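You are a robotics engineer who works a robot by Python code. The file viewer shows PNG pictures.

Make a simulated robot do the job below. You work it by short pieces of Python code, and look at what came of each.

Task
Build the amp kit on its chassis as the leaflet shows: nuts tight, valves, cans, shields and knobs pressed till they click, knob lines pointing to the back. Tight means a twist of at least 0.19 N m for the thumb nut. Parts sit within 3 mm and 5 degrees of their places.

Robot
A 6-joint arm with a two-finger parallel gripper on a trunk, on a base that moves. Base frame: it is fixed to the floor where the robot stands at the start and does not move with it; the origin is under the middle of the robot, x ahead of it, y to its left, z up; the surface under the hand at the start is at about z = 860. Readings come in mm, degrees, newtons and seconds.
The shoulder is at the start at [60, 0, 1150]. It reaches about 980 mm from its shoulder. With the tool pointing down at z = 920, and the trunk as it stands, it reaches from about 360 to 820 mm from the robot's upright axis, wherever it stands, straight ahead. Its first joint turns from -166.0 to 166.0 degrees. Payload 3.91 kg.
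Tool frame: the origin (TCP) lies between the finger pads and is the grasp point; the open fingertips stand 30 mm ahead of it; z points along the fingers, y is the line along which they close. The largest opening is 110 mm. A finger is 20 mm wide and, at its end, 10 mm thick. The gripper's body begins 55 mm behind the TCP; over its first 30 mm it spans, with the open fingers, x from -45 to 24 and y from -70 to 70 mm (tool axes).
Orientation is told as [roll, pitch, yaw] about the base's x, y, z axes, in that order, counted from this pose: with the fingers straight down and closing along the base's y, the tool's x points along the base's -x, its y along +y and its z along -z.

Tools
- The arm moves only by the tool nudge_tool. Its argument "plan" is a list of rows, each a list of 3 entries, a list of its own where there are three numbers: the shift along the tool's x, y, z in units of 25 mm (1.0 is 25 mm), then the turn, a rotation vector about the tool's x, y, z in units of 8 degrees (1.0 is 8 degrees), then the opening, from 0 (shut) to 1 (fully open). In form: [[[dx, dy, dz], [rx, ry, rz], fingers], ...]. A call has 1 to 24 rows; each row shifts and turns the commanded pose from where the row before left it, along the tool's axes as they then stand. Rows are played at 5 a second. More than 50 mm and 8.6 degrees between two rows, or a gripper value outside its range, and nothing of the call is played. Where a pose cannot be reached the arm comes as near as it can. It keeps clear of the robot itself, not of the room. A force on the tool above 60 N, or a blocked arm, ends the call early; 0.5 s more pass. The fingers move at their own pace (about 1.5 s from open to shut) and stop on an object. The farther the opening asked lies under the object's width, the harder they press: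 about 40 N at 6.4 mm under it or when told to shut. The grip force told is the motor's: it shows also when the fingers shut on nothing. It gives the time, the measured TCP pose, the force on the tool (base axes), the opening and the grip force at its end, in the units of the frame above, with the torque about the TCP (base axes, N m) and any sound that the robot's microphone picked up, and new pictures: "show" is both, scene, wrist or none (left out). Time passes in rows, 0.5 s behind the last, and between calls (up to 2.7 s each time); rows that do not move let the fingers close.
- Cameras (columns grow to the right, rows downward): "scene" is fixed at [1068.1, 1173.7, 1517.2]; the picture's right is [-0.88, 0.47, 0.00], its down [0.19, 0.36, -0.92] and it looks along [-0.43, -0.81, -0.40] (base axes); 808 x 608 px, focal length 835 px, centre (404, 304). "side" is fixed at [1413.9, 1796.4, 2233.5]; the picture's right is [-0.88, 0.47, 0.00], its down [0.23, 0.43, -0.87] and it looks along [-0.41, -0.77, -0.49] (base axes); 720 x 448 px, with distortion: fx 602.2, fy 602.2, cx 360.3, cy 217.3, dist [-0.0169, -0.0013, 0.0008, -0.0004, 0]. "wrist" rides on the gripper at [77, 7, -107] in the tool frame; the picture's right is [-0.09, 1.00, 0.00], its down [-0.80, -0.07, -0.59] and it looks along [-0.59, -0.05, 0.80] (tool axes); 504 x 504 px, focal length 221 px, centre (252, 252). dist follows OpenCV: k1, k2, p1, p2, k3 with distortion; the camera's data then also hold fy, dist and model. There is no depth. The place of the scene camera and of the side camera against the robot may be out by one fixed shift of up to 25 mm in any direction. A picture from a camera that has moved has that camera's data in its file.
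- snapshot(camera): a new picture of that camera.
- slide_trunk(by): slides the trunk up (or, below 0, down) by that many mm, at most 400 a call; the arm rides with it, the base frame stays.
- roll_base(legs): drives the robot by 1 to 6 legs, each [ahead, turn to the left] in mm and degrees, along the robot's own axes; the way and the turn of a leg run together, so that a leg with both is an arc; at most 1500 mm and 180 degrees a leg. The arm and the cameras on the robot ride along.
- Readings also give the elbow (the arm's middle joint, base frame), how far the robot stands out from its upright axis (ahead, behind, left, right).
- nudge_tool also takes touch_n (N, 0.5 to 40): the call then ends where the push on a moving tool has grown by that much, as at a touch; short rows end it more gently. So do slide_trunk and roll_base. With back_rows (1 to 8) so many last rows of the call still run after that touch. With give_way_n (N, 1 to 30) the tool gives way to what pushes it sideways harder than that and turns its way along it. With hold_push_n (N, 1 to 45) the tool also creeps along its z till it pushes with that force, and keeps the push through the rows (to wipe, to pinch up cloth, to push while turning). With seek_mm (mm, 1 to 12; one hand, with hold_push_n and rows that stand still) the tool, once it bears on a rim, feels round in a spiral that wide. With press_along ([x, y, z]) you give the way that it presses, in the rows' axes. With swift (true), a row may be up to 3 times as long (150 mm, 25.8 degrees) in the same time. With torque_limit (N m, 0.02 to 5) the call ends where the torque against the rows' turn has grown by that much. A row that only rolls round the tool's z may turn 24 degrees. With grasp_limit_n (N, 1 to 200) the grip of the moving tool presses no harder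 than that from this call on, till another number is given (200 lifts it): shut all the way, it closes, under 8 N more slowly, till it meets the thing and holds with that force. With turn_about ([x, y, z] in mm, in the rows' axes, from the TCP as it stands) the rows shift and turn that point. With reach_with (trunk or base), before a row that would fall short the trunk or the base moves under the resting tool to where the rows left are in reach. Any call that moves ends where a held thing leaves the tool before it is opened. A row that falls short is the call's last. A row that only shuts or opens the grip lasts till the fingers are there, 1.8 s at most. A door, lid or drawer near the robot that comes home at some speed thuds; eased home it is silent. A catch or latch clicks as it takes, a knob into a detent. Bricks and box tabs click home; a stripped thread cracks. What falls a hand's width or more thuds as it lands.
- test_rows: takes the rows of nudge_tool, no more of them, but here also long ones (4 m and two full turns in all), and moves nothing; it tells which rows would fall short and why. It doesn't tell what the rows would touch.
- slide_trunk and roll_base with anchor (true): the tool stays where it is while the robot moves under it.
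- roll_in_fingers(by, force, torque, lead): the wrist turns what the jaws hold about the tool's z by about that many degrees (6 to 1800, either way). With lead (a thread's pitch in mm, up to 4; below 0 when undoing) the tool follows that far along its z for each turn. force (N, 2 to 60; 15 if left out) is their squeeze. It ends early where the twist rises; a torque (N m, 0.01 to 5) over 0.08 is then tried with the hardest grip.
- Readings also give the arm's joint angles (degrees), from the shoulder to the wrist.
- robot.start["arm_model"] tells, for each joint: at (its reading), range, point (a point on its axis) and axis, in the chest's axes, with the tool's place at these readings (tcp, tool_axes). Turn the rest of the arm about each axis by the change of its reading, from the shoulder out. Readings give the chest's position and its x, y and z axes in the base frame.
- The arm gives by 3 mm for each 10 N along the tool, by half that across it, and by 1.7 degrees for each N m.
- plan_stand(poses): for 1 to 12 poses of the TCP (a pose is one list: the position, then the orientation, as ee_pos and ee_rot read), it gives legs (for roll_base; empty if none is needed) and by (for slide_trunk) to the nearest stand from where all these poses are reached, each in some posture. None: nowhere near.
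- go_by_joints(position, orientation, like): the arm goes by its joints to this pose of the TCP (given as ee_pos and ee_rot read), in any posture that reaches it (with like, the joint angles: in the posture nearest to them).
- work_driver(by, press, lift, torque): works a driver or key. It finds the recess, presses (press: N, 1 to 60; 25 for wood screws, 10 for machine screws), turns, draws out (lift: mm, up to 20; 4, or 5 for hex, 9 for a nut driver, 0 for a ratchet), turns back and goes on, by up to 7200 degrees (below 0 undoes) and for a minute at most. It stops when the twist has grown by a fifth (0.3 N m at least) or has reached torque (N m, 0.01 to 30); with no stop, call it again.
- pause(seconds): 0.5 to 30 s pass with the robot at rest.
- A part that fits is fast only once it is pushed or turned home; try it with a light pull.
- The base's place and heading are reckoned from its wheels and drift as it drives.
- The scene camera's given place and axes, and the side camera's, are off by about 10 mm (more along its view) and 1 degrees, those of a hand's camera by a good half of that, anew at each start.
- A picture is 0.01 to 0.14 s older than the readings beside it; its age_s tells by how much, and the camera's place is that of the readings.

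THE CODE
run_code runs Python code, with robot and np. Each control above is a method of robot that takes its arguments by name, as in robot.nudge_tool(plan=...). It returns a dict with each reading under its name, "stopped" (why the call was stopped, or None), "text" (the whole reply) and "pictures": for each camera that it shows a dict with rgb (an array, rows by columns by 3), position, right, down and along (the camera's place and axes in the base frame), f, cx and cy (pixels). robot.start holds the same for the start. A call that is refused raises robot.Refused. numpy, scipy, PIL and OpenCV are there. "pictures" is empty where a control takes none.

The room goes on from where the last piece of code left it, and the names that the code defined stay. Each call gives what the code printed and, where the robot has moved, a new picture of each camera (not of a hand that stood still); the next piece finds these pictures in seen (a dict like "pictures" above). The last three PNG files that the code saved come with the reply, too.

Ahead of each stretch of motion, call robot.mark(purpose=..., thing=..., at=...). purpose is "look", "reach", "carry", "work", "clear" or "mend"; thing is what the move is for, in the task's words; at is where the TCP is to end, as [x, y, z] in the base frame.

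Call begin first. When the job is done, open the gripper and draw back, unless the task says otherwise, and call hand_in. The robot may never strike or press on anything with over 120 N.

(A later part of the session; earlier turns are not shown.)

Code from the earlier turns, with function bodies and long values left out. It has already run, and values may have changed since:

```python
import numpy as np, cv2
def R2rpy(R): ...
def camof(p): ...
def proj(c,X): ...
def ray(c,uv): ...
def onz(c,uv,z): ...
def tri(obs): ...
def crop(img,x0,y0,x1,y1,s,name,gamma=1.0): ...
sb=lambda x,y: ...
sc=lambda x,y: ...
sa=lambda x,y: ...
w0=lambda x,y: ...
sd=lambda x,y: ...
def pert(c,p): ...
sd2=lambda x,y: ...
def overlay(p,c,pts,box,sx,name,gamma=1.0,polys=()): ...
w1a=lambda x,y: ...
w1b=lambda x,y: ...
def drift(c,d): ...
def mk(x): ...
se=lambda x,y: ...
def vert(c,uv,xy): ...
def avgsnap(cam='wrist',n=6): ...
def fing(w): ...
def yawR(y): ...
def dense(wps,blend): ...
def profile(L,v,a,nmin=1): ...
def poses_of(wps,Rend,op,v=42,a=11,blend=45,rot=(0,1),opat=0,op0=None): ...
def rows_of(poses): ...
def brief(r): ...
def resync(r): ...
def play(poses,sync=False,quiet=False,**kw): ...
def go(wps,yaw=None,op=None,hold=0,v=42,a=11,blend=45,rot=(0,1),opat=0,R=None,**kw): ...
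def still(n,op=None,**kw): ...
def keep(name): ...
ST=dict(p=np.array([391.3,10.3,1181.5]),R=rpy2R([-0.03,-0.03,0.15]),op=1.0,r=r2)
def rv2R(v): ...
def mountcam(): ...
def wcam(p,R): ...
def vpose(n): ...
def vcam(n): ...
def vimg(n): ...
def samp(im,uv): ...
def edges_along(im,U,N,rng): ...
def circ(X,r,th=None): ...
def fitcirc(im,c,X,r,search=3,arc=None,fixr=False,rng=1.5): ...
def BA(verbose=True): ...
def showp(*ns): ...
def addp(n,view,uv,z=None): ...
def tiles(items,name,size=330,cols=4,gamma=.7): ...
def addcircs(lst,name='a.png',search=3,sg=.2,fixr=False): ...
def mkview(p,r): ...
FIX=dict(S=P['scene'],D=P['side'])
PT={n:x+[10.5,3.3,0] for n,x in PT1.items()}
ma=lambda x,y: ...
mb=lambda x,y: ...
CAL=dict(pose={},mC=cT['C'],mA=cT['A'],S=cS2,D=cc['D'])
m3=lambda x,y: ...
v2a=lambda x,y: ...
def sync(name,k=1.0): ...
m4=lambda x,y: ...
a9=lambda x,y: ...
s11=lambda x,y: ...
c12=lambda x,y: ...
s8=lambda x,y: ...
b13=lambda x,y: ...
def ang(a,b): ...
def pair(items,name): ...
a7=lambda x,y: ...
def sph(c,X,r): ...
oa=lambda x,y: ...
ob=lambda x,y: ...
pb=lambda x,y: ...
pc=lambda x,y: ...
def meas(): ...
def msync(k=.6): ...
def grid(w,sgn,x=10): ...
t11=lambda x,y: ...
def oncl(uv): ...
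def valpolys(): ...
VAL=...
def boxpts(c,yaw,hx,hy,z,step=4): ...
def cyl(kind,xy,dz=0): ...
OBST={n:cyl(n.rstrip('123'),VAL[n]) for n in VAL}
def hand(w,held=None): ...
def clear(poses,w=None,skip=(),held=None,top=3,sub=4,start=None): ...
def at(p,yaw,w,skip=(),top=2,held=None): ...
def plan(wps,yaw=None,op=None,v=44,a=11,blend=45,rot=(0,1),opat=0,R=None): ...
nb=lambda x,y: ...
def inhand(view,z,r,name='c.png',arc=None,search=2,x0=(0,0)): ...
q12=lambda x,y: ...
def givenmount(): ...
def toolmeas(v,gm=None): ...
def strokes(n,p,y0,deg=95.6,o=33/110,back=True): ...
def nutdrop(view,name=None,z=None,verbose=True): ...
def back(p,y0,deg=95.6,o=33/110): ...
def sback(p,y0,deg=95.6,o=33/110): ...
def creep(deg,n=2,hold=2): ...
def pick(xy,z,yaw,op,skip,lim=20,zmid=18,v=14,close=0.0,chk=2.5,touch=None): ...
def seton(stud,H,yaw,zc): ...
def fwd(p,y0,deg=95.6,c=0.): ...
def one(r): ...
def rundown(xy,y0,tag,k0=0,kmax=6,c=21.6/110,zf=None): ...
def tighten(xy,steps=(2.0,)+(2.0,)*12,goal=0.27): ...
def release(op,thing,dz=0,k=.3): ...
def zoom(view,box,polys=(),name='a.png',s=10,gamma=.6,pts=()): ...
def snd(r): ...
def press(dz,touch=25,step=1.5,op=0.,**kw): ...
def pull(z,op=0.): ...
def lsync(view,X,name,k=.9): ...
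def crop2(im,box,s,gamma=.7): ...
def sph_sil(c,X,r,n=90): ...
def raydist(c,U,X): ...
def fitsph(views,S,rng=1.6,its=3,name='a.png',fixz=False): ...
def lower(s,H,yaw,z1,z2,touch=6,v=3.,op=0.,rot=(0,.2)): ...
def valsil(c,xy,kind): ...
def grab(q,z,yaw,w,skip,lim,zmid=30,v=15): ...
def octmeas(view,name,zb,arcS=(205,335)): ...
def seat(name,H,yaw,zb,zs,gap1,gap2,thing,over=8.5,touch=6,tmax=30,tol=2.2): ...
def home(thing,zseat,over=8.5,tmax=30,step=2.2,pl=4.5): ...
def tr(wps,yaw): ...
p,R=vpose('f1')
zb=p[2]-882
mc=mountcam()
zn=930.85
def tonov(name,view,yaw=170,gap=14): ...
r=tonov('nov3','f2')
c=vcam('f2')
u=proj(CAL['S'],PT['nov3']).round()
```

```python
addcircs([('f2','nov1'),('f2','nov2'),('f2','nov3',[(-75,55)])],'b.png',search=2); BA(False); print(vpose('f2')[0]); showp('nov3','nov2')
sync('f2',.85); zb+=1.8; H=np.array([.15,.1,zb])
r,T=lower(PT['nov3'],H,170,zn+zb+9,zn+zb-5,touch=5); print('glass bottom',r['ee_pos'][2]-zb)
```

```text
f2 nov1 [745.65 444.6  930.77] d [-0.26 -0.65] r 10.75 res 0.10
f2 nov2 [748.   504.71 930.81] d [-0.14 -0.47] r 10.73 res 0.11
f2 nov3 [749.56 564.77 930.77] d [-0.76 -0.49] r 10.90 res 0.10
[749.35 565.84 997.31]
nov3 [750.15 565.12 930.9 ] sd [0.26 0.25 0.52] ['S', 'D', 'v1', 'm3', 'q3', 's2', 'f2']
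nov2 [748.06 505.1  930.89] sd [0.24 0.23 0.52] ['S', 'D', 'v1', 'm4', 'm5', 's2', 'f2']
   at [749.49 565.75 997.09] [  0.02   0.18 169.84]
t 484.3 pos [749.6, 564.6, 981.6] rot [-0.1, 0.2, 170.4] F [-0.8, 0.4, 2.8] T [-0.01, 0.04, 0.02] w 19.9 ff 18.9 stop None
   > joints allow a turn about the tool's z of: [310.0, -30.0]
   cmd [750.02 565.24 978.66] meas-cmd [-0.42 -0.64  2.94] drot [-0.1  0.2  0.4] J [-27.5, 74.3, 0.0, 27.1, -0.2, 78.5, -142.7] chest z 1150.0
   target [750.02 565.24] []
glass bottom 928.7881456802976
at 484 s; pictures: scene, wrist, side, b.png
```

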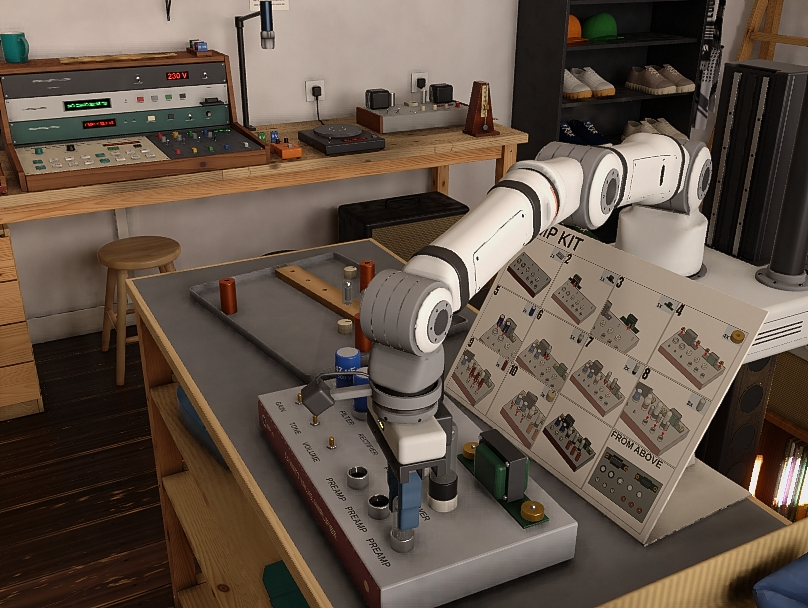

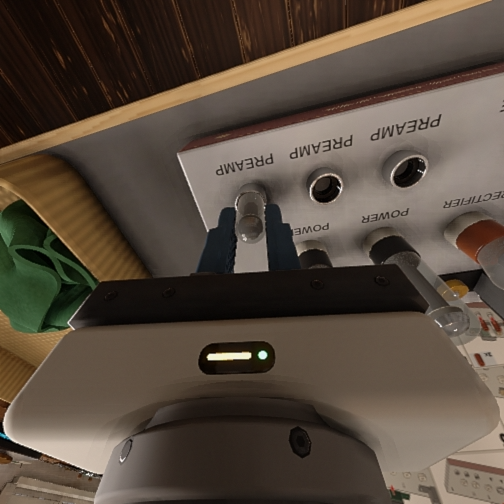

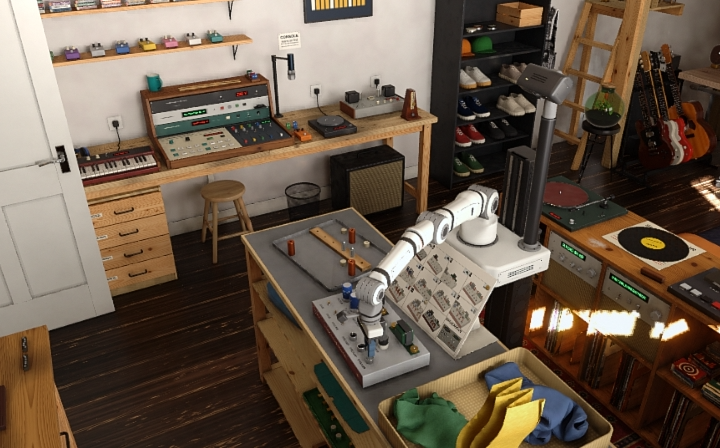

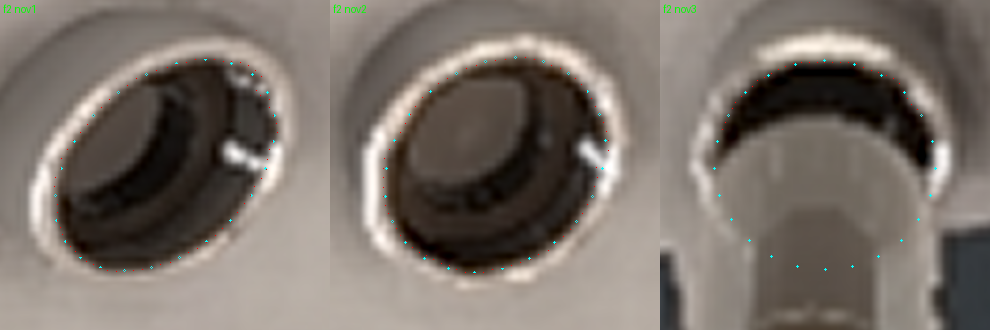

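```python
keep('f3'); c=vcam('f3')
FIX['tmp']=avgsnap('scene',16); u=proj(CAL['S'],PT['nov3']).round(); zoom('tmp',(u[0]-22,u[1]-25,u[0]+22,u[1]+22),[],'a.png',s=16);
zoom('f3',(225,170,280,220),[],'b.png',s=15);
```

```text
at 484 s; pictures: a.png, b.png
```

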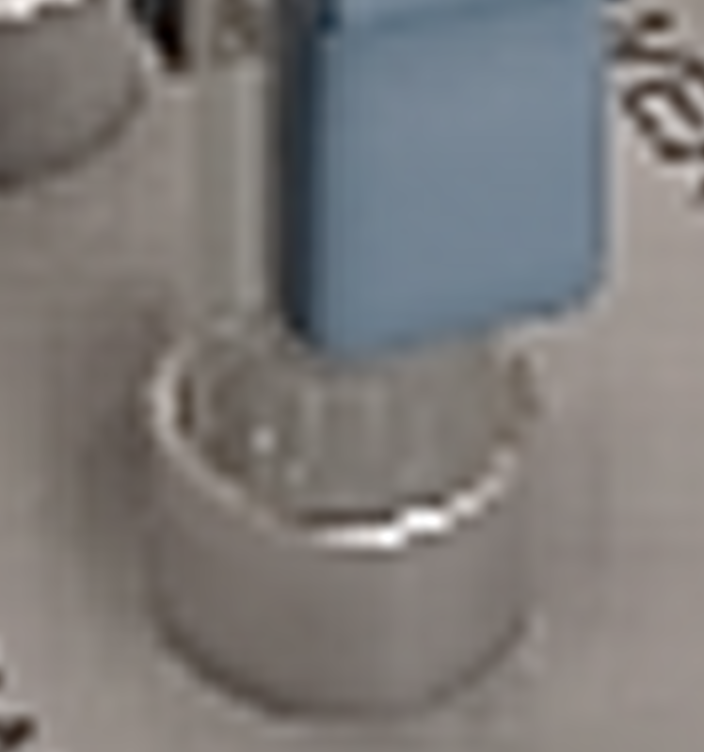

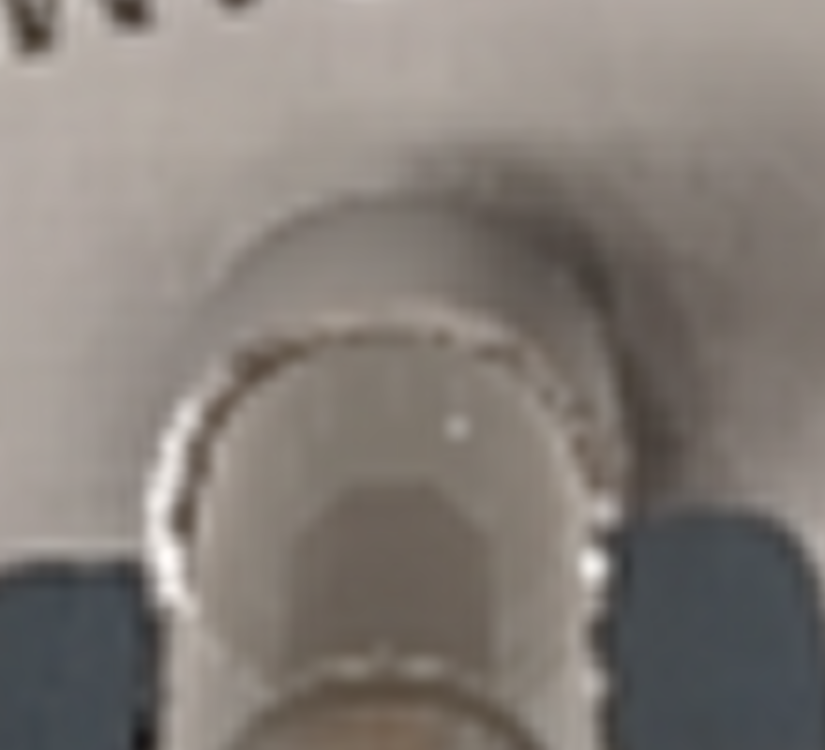

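```python
r=home('preamp valve',923+zb,over=7.5,tmax=20,step=1.8,pl=3.5)
```

```text
t 485.7 pos [749.7, 565.4, 974.8] [0.0, 0.2, 170.3] F [-0.6, -1.8, 10.7] T [-0.09, 0.11, 0.01] w 19.9  ['heard: snap']
   gap -1.0
  pull t 486.6 pos [749.8, 565.3, 974.9] cmd z 975.0 F [0.1, -0.6, -0.1] w 19.9  ['mean force: [-0.46, -0.25, 0.76]']
at 487 s; pictures: scene, wrist, side
```

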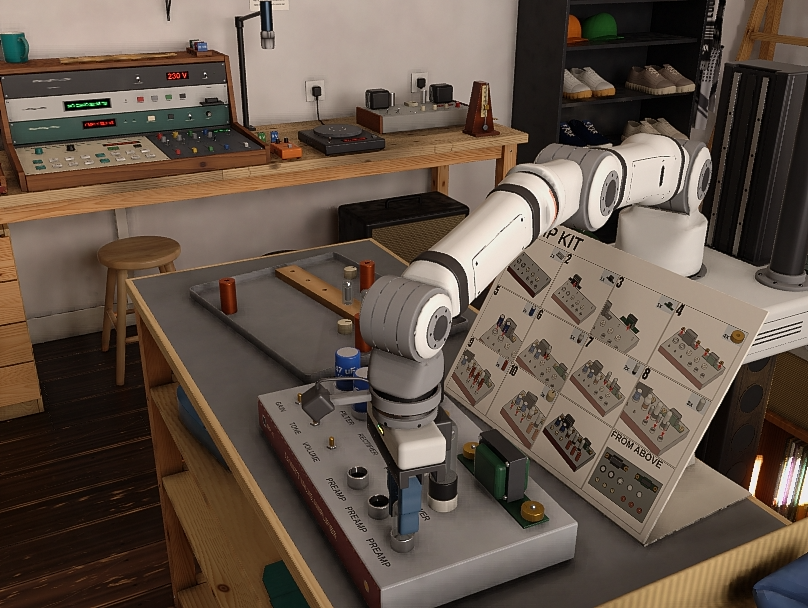

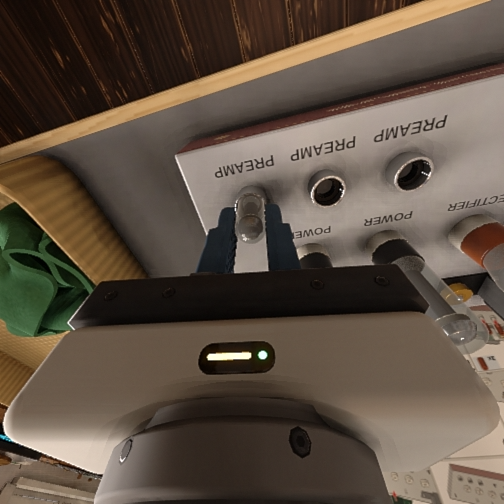

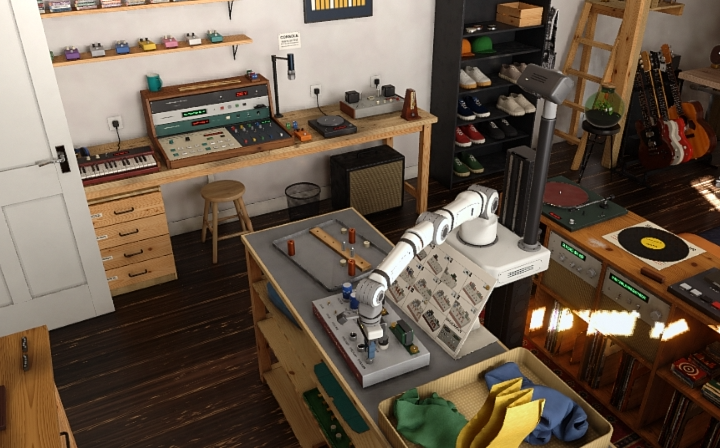

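```python
r=pull(977.0)
```

```text
pull t 487.3 pos [749.8, 565.3, 974.9] cmd z 977.0 F [-1.0, 0.0, -3.5] w 19.9  ['mean force: [-0.46, -0.39, -2.95]']
at 487 s; pictures: scene, wrist, side
```

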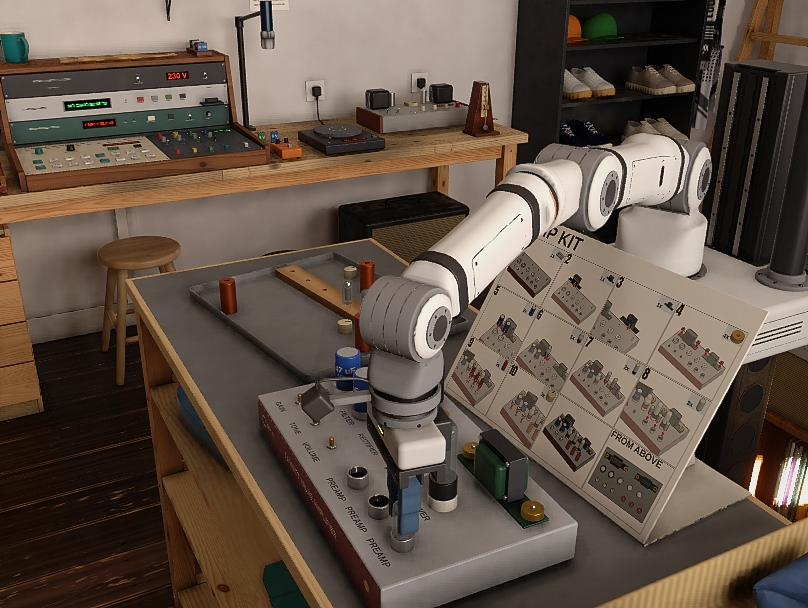

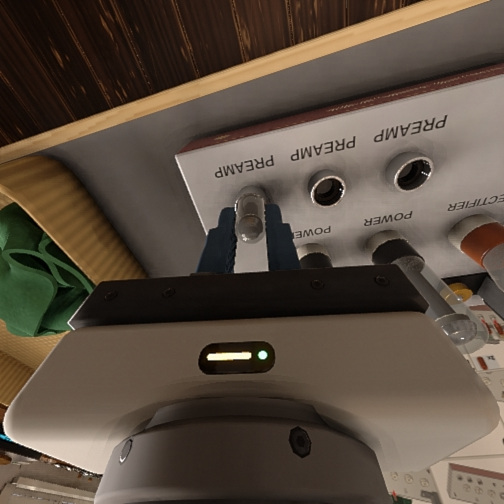

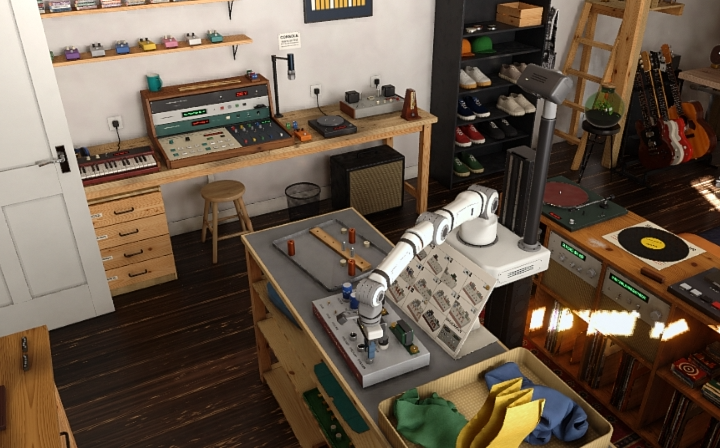

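```python
def leave(name,q,zh,yaw,w,thing,view,zg,via=((735,330,1040),(700,190,1036)),zup=1030,zq=1012):
    p0=ST['p'].copy()
    robot.mark(purpose='reach',thing=thing,at=[float(q[0]),float(q[1]),float(zg)])
    ps=plan([[p0[0],p0[1],zup]]+[list(v) for v in via if v[1]<p0[1]-30]+[[q[0],q[1],zq],[q[0],q[1],zh]],yaw=yaw,op=w/110,v=48,a=12,blend=25,rot=(.25,.9),opat=.2)
    cl=clear(ps,skip=(name,),top=5); print(len(ps),cl)
    t=robot.test_rows(plan=rows_of(ps[:24]))['text']; print(t); assert cl[0][0][0]>3.5 and 'every row' in t
    r=play(ps); keep(view); c=vcam(view); print(vpose(view)[0],{k:proj(c,PT[k]).round(0) for k in['kn1','kn2','kn3','shA','shB','shC'] if k in OBST}); return r
r=release(33/110,'preamp valve',dz=-1,k=.3)
OBST['preC']=cyl('pre',PT['nov3'],41)
r=leave('nov3',VAL['pre2'],968,125,36,'preamp valve','f4',933)
```

```text
t 488.1 pos [750.3, 564.5, 976.2] yaw [0.1, 0.0, 170.4] F [0.1, 0.4, -0.6] Tz 0.01 w 32.7 ff 0.0  []
   cmd [750.02 565.24 976.  ] [  0.   0. 170.]
   meas [750.66 565.27 976.67] [  0.13   0.05 170.37] err [0.65 0.03 0.67]
20 [((5.9, 'tip', [750.0, 565.0, 1002.0]), 'preC'), ((10.2, 'tip', [499.0, -47.0, 968.0]), 'pre2'), ((21.4, 'box', [750.0, 565.0, 978.0]), 'pwB'), ((26.1, 'tip', [750.0, 565.0, 978.0]), 'nov2'), ((33.2, 'tip', [715.0, 251.0, 1038.0]), 'canA')]
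every row is in reach
t 492.6 pos [499.3, -46.8, 966.0] rot [0.1, -0.2, 125.2] F [0.6, -0.4, -0.7] T [0.0, 0.04, 0.03] w 35.7 ff 0.0 stop None
   > joints allow a turn about the tool's z of: [330.0, -10.0]
   cmd [498.85 -47.15 968.  ] meas-cmd [ 0.45  0.35 -2.  ] drot [ 0.1 -0.2  0.2] J [31.1, 35.0, 0.0, 110.5, 0.0, 34.8, -156.3] chest z 1150.4
[499.6  -47.23 966.44] {'kn1': array([385., 183.]), 'kn2': array([562., -86.]), 'kn3': array([196., 177.]), 'shA': array([ -528., -1562.]), 'shB': array([454.,  90.]), 'shC': array([156., 264.])}
at 493 s; pictures: scene, wrist, side
```

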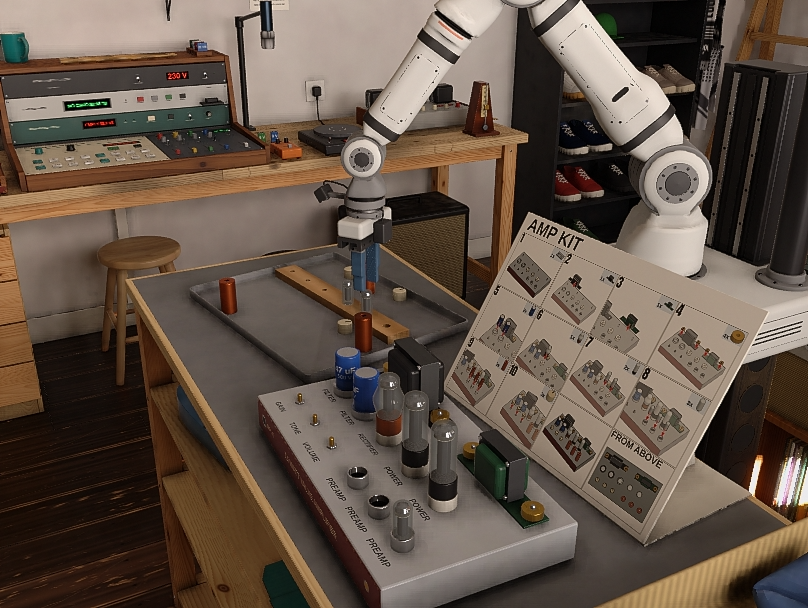

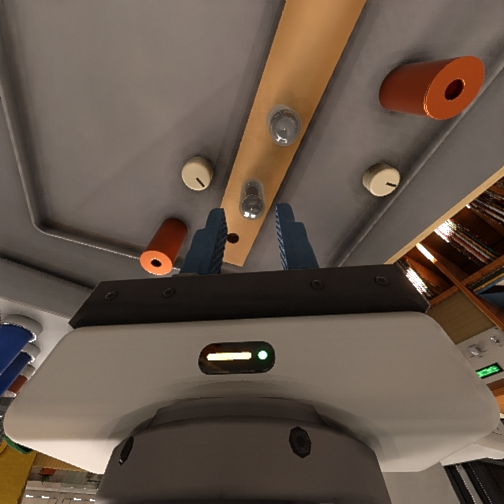

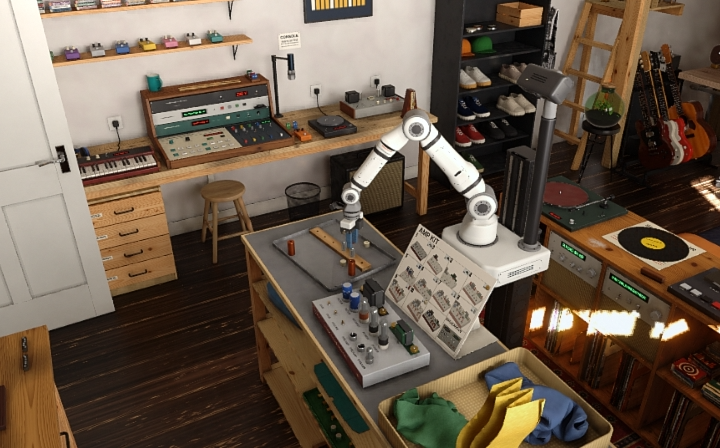

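```python
addcircs([('f4','kn1'),('f4','kn3'),('f4','shB')],'c.png',search=3); BA(False); print(vpose('f4')[0])
sync('f4',.7); r=grab(VAL['pre2'],933,125,36,('pre2',),22,v=12); keep('f5'); p,R=vpose('f5'); zb=p[2]-882; print(p,zb,snd(r),'expected in hand',(np.r_[VAL['pre2'],0]-p)@R)
assert 18.5<r['grip_width']<21.5
del OBST['pre2']; sync('f5',.3)
r=tonov('nov2','f6')
def premeas(view,zb):
    mc=mountcam(); Hb,rr,res,E=fitcirc(vimg(view),mc,[1,0,zb],10.3,search=1.2,arc=[(-50,50)],fixr=True); print(view,'glass bottom raw',Hb,res); return Hb,E
h0,E0=premeas('f2',51.0); h1,E1=premeas('f6',zb); c=vcam('f6')
FIX['tmp']=avgsnap('scene',16); u=proj(CAL['S'],PT['nov2']).round(); zoom('tmp',(u[0]-25,u[1]-40,u[0]+25,u[1]+20),[],'a.png',s=12);
zoom('f6',(215,165,290,255),[proj(mc,circ([0,0,zb],10.5)),proj(mc,sph_sil(mc,np.array([0,0,zb-37.5]),10.5)),proj(c,circ(PT['nov2'],10.8)),E1],'b.png',s=10);
```

```text
f4 kn1 [ 397.54 -114.77  881.75] d [-0.03 -0.19] r 12.94 res 0.10
f4 kn3 [548.88 -32.51 881.77] d [-0.11 -0.56] r 12.76 res 0.12
f4 shB [ 438.12 -171.25  925.53] d [ 0.25 -0.07] r 14.52 res 0.08
[499.62 -47.   966.79]
   at [499.39 -47.04 967.15] [  0.08  -0.15 125.19]
[((21.0, 'tip', [499.0, -47.0, 933.0]), 'rack'), ((22.2, 'tip', [499.0, -47.0, 933.0]), 'kn3'), ((32.6, 'finger', [499.0, -47.0, 934.0]), 'pre1')]
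t 495.2 pos [498.6, -48.2, 933.0] rot [-0.1, 0.1, 124.7] F [-0.9, -0.4, 0.6] T [-0.01, 0.01, 0.01] w 20.1 ff 18.9 stop None
   > mean force: [-0.07, 0.14, 0.26]
   > joints allow a turn about the tool's z of: [330.0, -10.0]
   cmd [498.85 -47.15 933.  ] meas-cmd [-0.25 -1.05  0.  ] drot [-0.1  0.1 -0.3] J [31.2, 38.7, 0.0, 110.9, -0.1, 30.2, -155.9] chest z 1150.4
[499.14 -47.67 932.99] 50.99121907040592 ['mean force: [-0.07, 0.14, 0.26]'] expected in hand [ -3.4    1.22 932.98]
   at [498.94 -47.3  933.  ] [ -0.02   0.05 124.94]
21 [((26.7, 'held', [499.0, -47.0, 942.0]), 'kn3'), ((28.5, 'tip', [748.0, 505.0, 996.0]), 'preC'), ((28.9, 'held', [721.0, 227.0, 1044.0]), 'canA'), ((29.1, 'box', [748.0, 505.0, 996.0]), 'pwB'), ((32.5, 'finger', [499.0, -47.0, 934.0]), 'pre1')]
every row is in reach
t 499.9 pos [748.4, 504.9, 995.8] rot [0.0, 0.0, 169.8] F [0.0, -0.7, -1.0] T [0.02, 0.04, -0.01] w 20.0 ff 19.7 stop None
   > joints allow a turn about the tool's z of: [310.0, -20.0]
   cmd [748.06 505.1  995.84] meas-cmd [ 0.34 -0.2  -0.04] drot [ 0.   0.  -0.2] J [-23.4, 64.1, 0.0, 45.6, -0.1, 70.2, -146.3] chest z 1150.3
[748.65 504.99 996.05]
f2 glass bottom raw [ 1.76  0.03 51.  ] 0.09205690564342817
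f6 glass bottom raw [ 0.23  0.06 50.99] 0.09976869899050911
at 500 s; pictures: scene, wrist, side, c.png, a.png, b.png
```

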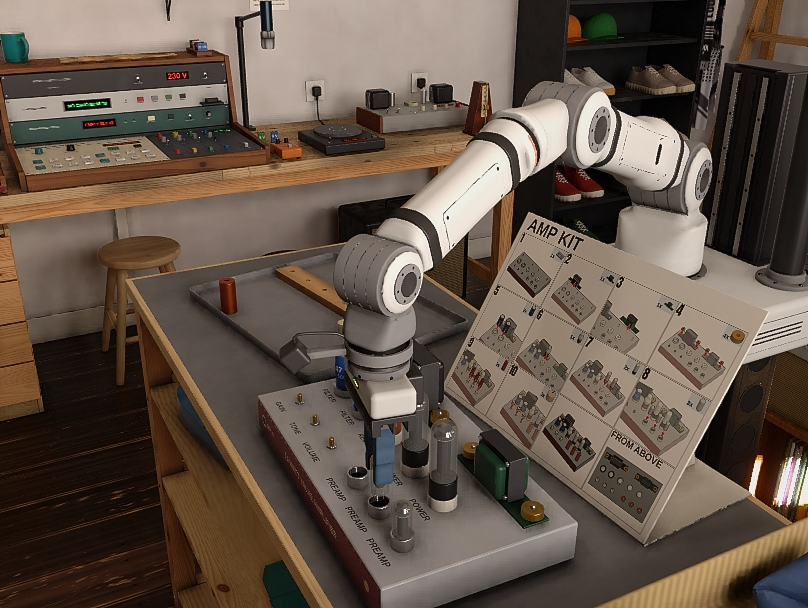

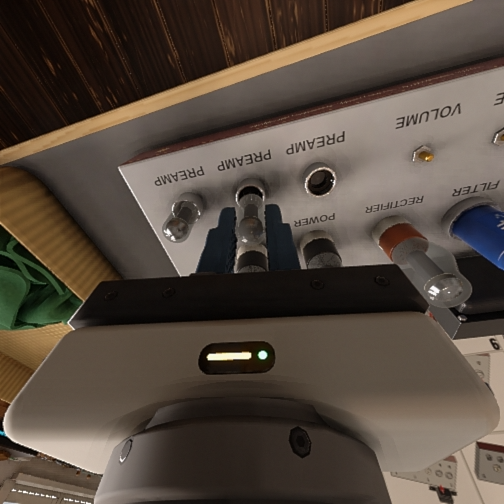

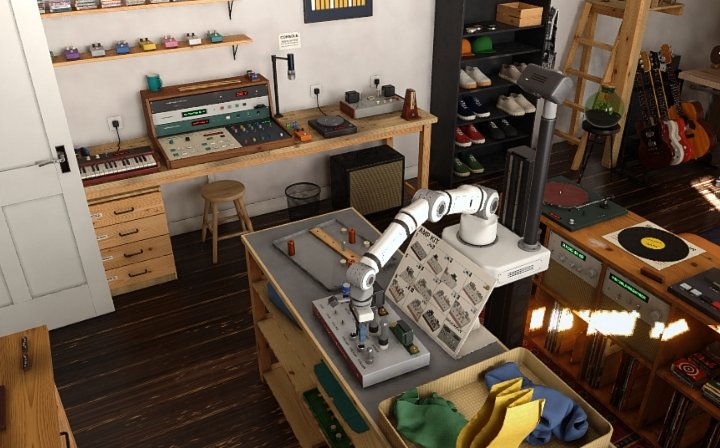

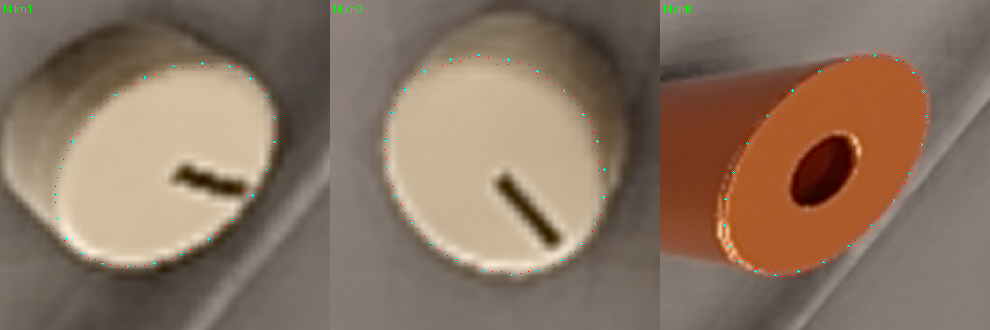

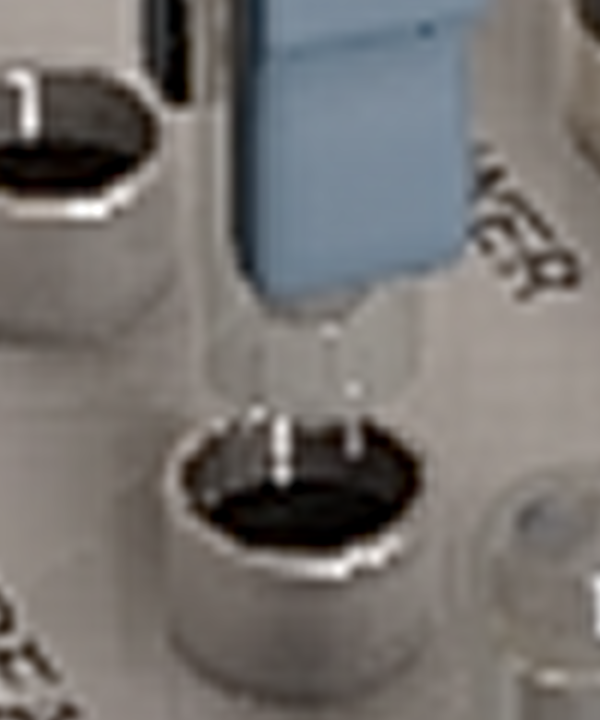

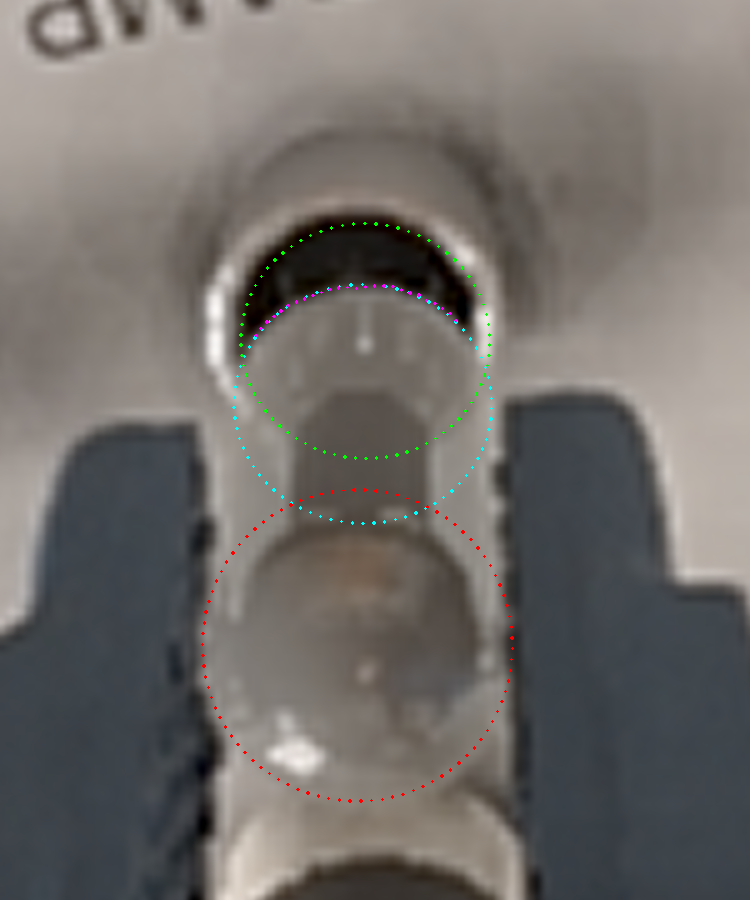

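```python
def home(thing,zseat,over=8.5,tmax=30,step=2.2,pl=4.5,k=.47):
    T=ST['p'].copy(); R0_=ST['R'].copy()
    robot.mark(purpose='work',thing=thing,at=[float(T[0]),float(T[1]),float(zseat)])
    r=press(T[2]-(zseat-over),touch=tmax,step=step); print('   gap',round(r['ee_pos'][2]-zseat,1))
    if r['stopped']:
        ST['p']=np.array([T[0],T[1],r['ee_pos'][2]-.45*r['contact_force'][2]]); ST['R']=R0_
    if 'snap' in r['text'] or 'click' in r['text']: r=pull(ST['p'][2]+k*(r['contact_force'][2]+pl))
    return r
addcircs([('f6','nov1'),('f6','nov2',[(-75,55)])],'b.png',search=2); BA(False); print(vpose('f6')[0]); showp('nov2')
sync('f6',.85); zb+=1.8; H=np.array([-1.05,.1,zb])
r,T=lower(PT['nov2'],H,170,zn+zb+9,zn+zb-5,touch=6); g=r['ee_pos'][2]-zb; print('glass bottom',g)
if r['stopped'] is None and g<929.3 and r['contact_force'][2]<4.5: r=home('preamp valve',922+zb,over=7,tmax=20,step=1.8,pl=3.3,k=.6)
```

```text
f6 nov1 [747.26 445.94 930.86] d [1.45 0.8 ] r 10.62 res 0.10
f6 nov2 [748.87 505.63 930.88] d [0.81 0.53] r 10.90 res 0.11
[747.99 504.53 996.38]
nov2 [748.17 505.17 930.76] sd [0.23 0.21 0.51] ['S', 'D', 'v1', 'm4', 'm5', 's2', 'f2', 'f6']
   at [748.   504.62 996.3 ] [  0.03   0.06 169.79]
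t 501.8 pos [749.4, 505.1, 981.6] rot [0.1, 0.3, 170.4] F [1.6, -1.1, 3.9] T [-0.04, -0.1, 0.01] w 20.0 ff 20.1 stop None
   > joints allow a turn about the tool's z of: [320.0, -20.0]
   cmd [749.22 505.09 978.64] meas-cmd [0.18 0.01 2.96] drot [0.1 0.3 0.4] J [-23.4, 65.4, 0.0, 45.6, -0.2, 68.9, -146.7] chest z 1150.4
   target [749.22 505.09] []
glass bottom 928.8087809295941
  t 503.4 pos [749.5, 503.7, 974.4] [0.2, 0.2, 170.4] F [-2.1, -1.9, 12.9] T [-0.11, 0.09, 0.0] w 20.0  ['heard: snap']
   gap -0.4
  pull t 504.5 pos [749.7, 503.7, 974.4] cmd z 977.5 F [-1.4, -0.7, -3.9] w 20.0  ['mean force: [-0.98, -0.31, -3.31]']
at 505 s; pictures: scene, wrist, side, b.png
```

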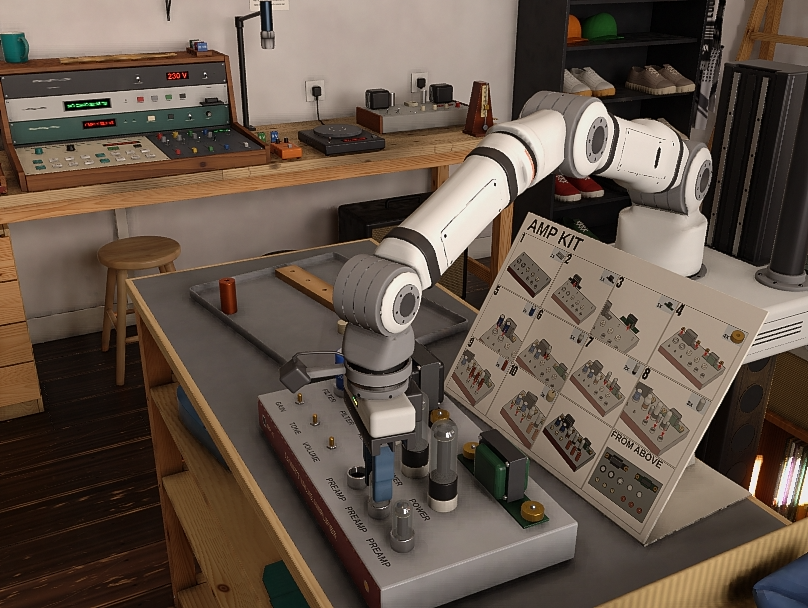

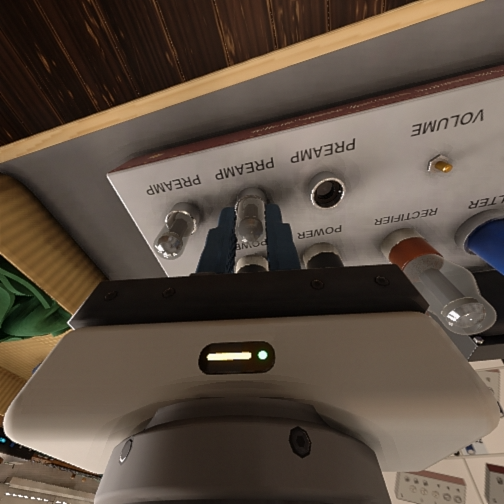

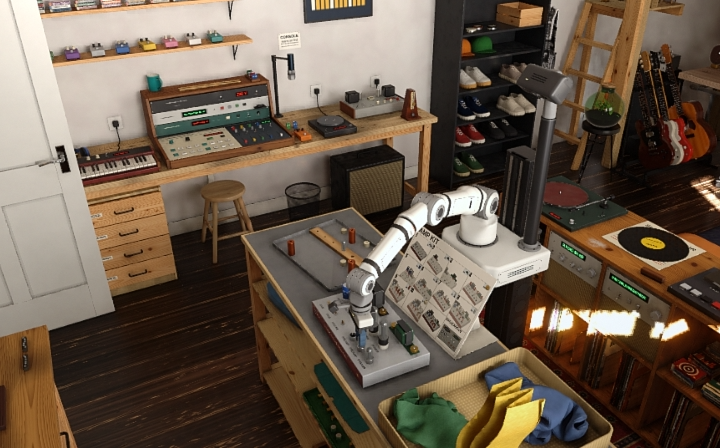

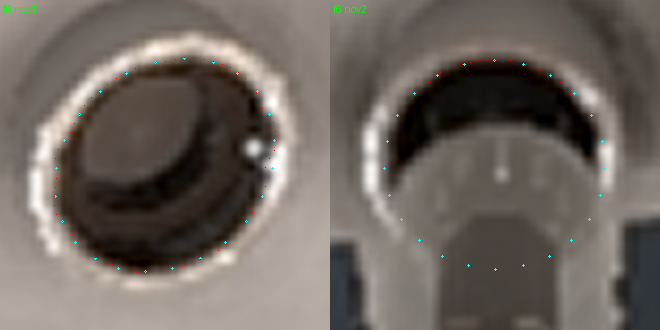

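```python
r=release(33/110,'preamp valve',dz=-1.5,k=.3)
OBST['preB']=cyl('pre',PT['nov2'],41)
r=leave('nov2',VAL['pre1'],968,122,36,'preamp valve','f7',933)
addcircs([('f7','kn1'),('f7','kn3'),('f7','shB')],'c.png',search=3); BA(False); print(vpose('f7')[0])
c=vcam('f7'); zoom('f7',(215,160,290,235),valsil(c,VAL['pre1'],'pre'),'a.png',s=8);
```

```text
t 505.2 pos [749.9, 506.1, 975.8] yaw [0.1, 0.0, 170.3] F [-0.9, 1.1, -0.4] Tz -0.03 w 32.9 ff 0.2  []
   cmd [749.22 505.09 976.01] [  0.   0. 170.]
   meas [749.69 504.98 975.98] [  0.12   0.02 170.29] err [ 0.47 -0.11 -0.03]
20 [((5.9, 'tip', [749.0, 505.0, 978.0]), 'preB'), ((10.2, 'tip', [509.0, -106.0, 968.0]), 'pre1'), ((15.9, 'box', [749.0, 505.0, 978.0]), 'pwB'), ((17.9, 'finger', [749.0, 505.0, 978.0]), 'preC'), ((25.3, 'tip', [749.0, 505.0, 978.0]), 'nov3')]
every row is in reach
t 509.6 pos [509.4, -106.0, 968.7] rot [0.0, 0.0, 122.1] F [0.9, 1.4, -0.4] T [0.0, 0.01, -0.01] w 36.0 ff 0.1 stop None
   > joints allow a turn about the tool's z of: [330.0, -10.0]
   cmd [ 508.8 -106.3  968. ] meas-cmd [0.6 0.3 0.7] drot [0.  0.  0.1] J [36.0, 38.8, 0.0, 102.5, 0.1, 38.6, -158.1] chest z 1150.2
[ 509.08 -106.53  968.45] {'kn1': array([349., 230.]), 'kn2': array([457.,  42.]), 'kn3': array([187., 233.]), 'shA': array([-165., -322.]), 'shB': array([381., 179.]), 'shC': array([157., 306.])}
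f7 kn1 [ 395.96 -114.41  881.73] d [-1.54  0.17] r 13.05 res 0.15
f7 kn3 [548.74 -31.1  881.73] d [-0.23  0.89] r 12.74 res 0.12
f7 shB [ 436.78 -171.14  925.44] d [-1.1   0.03] r 14.84 res 0.09
[ 509.38 -106.51  967.39]
at 510 s; pictures: scene, wrist, side, c.png, a.png
```

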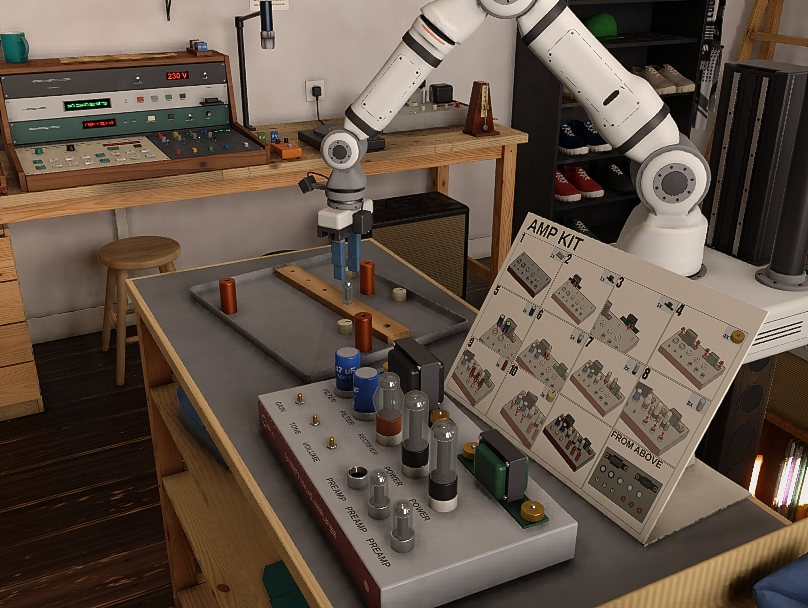

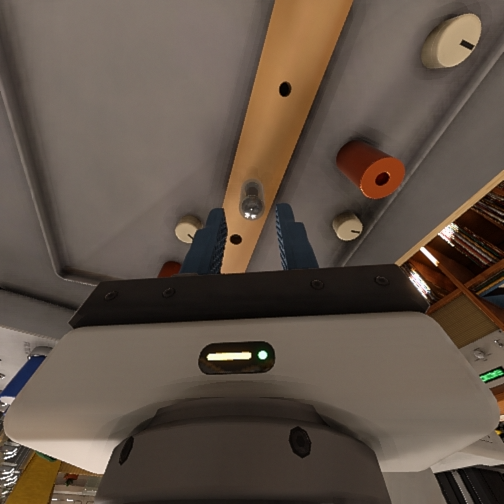

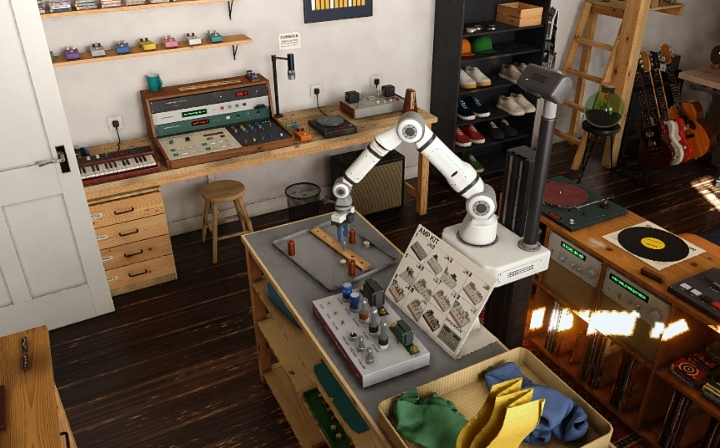

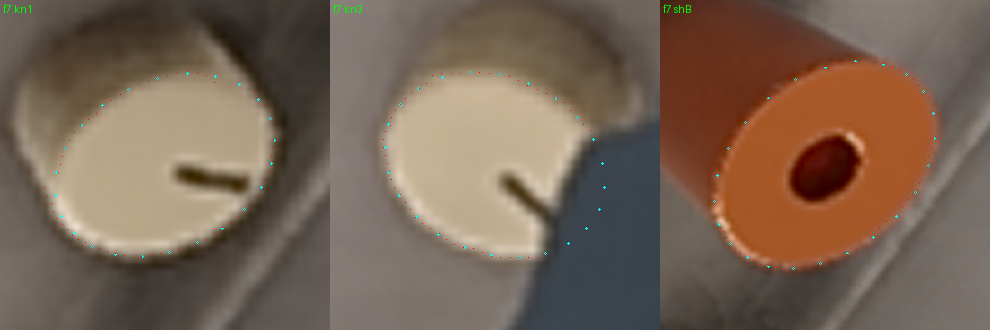

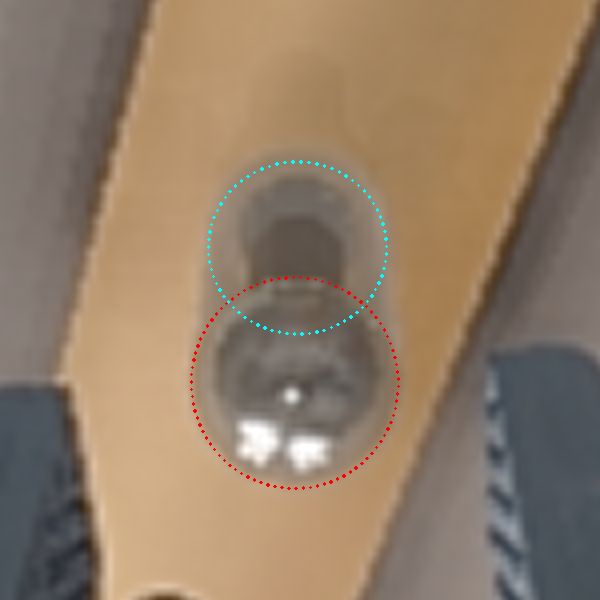

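```python
sync('f7',.7); r=grab(VAL['pre1'],933,122,36,('pre1',),22,v=12); keep('f8'); p,R=vpose('f8'); zb=p[2]-882; print(p,zb,snd(r),'expected in hand',(np.r_[VAL['pre1'],p[2]]-p)@R)
assert 18.5<r['grip_width']<21.5
del OBST['pre1']; sync('f8',.3)
r=tonov('nov1','f9',yaw=172)
h1,E1=premeas('f9',zb); c=vcam('f9')
X,rr,res,E=fitcirc(vimg('f9'),c,PT['nov1'],10.85,search=2,arc=[(-75,55)],fixr=True); print('socket',X-PT['nov1'],res)
FIX['tmp']=avgsnap('scene',16); u=proj(CAL['S'],PT['nov1']).round(); zoom('tmp',(u[0]-25,u[1]-40,u[0]+25,u[1]+20),[],'a.png',s=12);
zoom('f9',(215,165,290,255),[proj(mc,circ([0,0,zb],10.5)),proj(mc,sph_sil(mc,np.array([0,0,zb-37.5]),10.5)),proj(c,circ(X,10.8)),E1],'b.png',s=10);
```

```text
at [ 509.2  -106.45  967.57] [ -0.05   0.01 122.07]
[((21.0, 'tip', [509.0, -106.0, 933.0]), 'rack'), ((46.9, 'tip', [509.0, -106.0, 933.0]), 'kn3'), ((47.3, 'finger', [509.0, -106.0, 933.0]), 'shB')]
t 512.3 pos [508.5, -105.9, 932.3] rot [0.1, 0.0, 122.1] F [-0.6, 0.1, -0.4] T [0.02, -0.02, 0.01] w 20.0 ff 19.2 stop None
   > mean force: [0.21, 0.14, -0.05]
   > joints allow a turn about the tool's z of: [330.0, -10.0]
   cmd [ 508.8 -106.3  933. ] meas-cmd [-0.3  0.4 -0.7] drot [0.1 0.  0.1] J [36.0, 42.3, 0.0, 102.8, 0.1, 34.9, -158.0] chest z 1150.2
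[ 508.31 -105.65  933.51] 51.51178270092487 ['mean force: [0.21, 0.14, -0.05]'] expected in hand [ 0.82 -0.07 -0.  ]
   at [ 508.65 -106.1   933.15] [  0.01  -0.01 122.03]
21 [((28.6, 'tip', [746.0, 445.0, 1002.0]), 'preB'), ((29.1, 'box', [746.0, 445.0, 996.0]), 'pwA'), ((30.0, 'held', [726.0, 241.0, 1044.0]), 'canA'), ((35.1, 'held', [733.0, 307.0, 1043.0]), 'canB'), ((35.7, 'held', [746.0, 445.0, 996.0]), 'nov2')]
every row is in reach
t 516.9 pos [746.0, 445.1, 995.1] rot [0.1, 0.0, 171.8] F [-0.5, 0.6, -0.3] T [0.01, 0.01, -0.01] w 19.9 ff 19.3 stop None
   > joints allow a turn about the tool's z of: [320.0, -20.0]
   cmd [746.   445.25 996.36] meas-cmd [-0.   -0.15 -1.26] drot [ 0.1  0.  -0.2] J [-19.1, 59.3, 0.0, 55.5, 0.0, 65.3, -152.7] chest z 1150.1
[746.24 445.1  995.29]
f9 glass bottom raw [ 1.04  0.2  51.51] 0.09670496421402142
socket [ 0.3  -0.62  0.  ] 0.09924369084070239
at 517 s; pictures: scene, wrist, side, a.png, b.png
```

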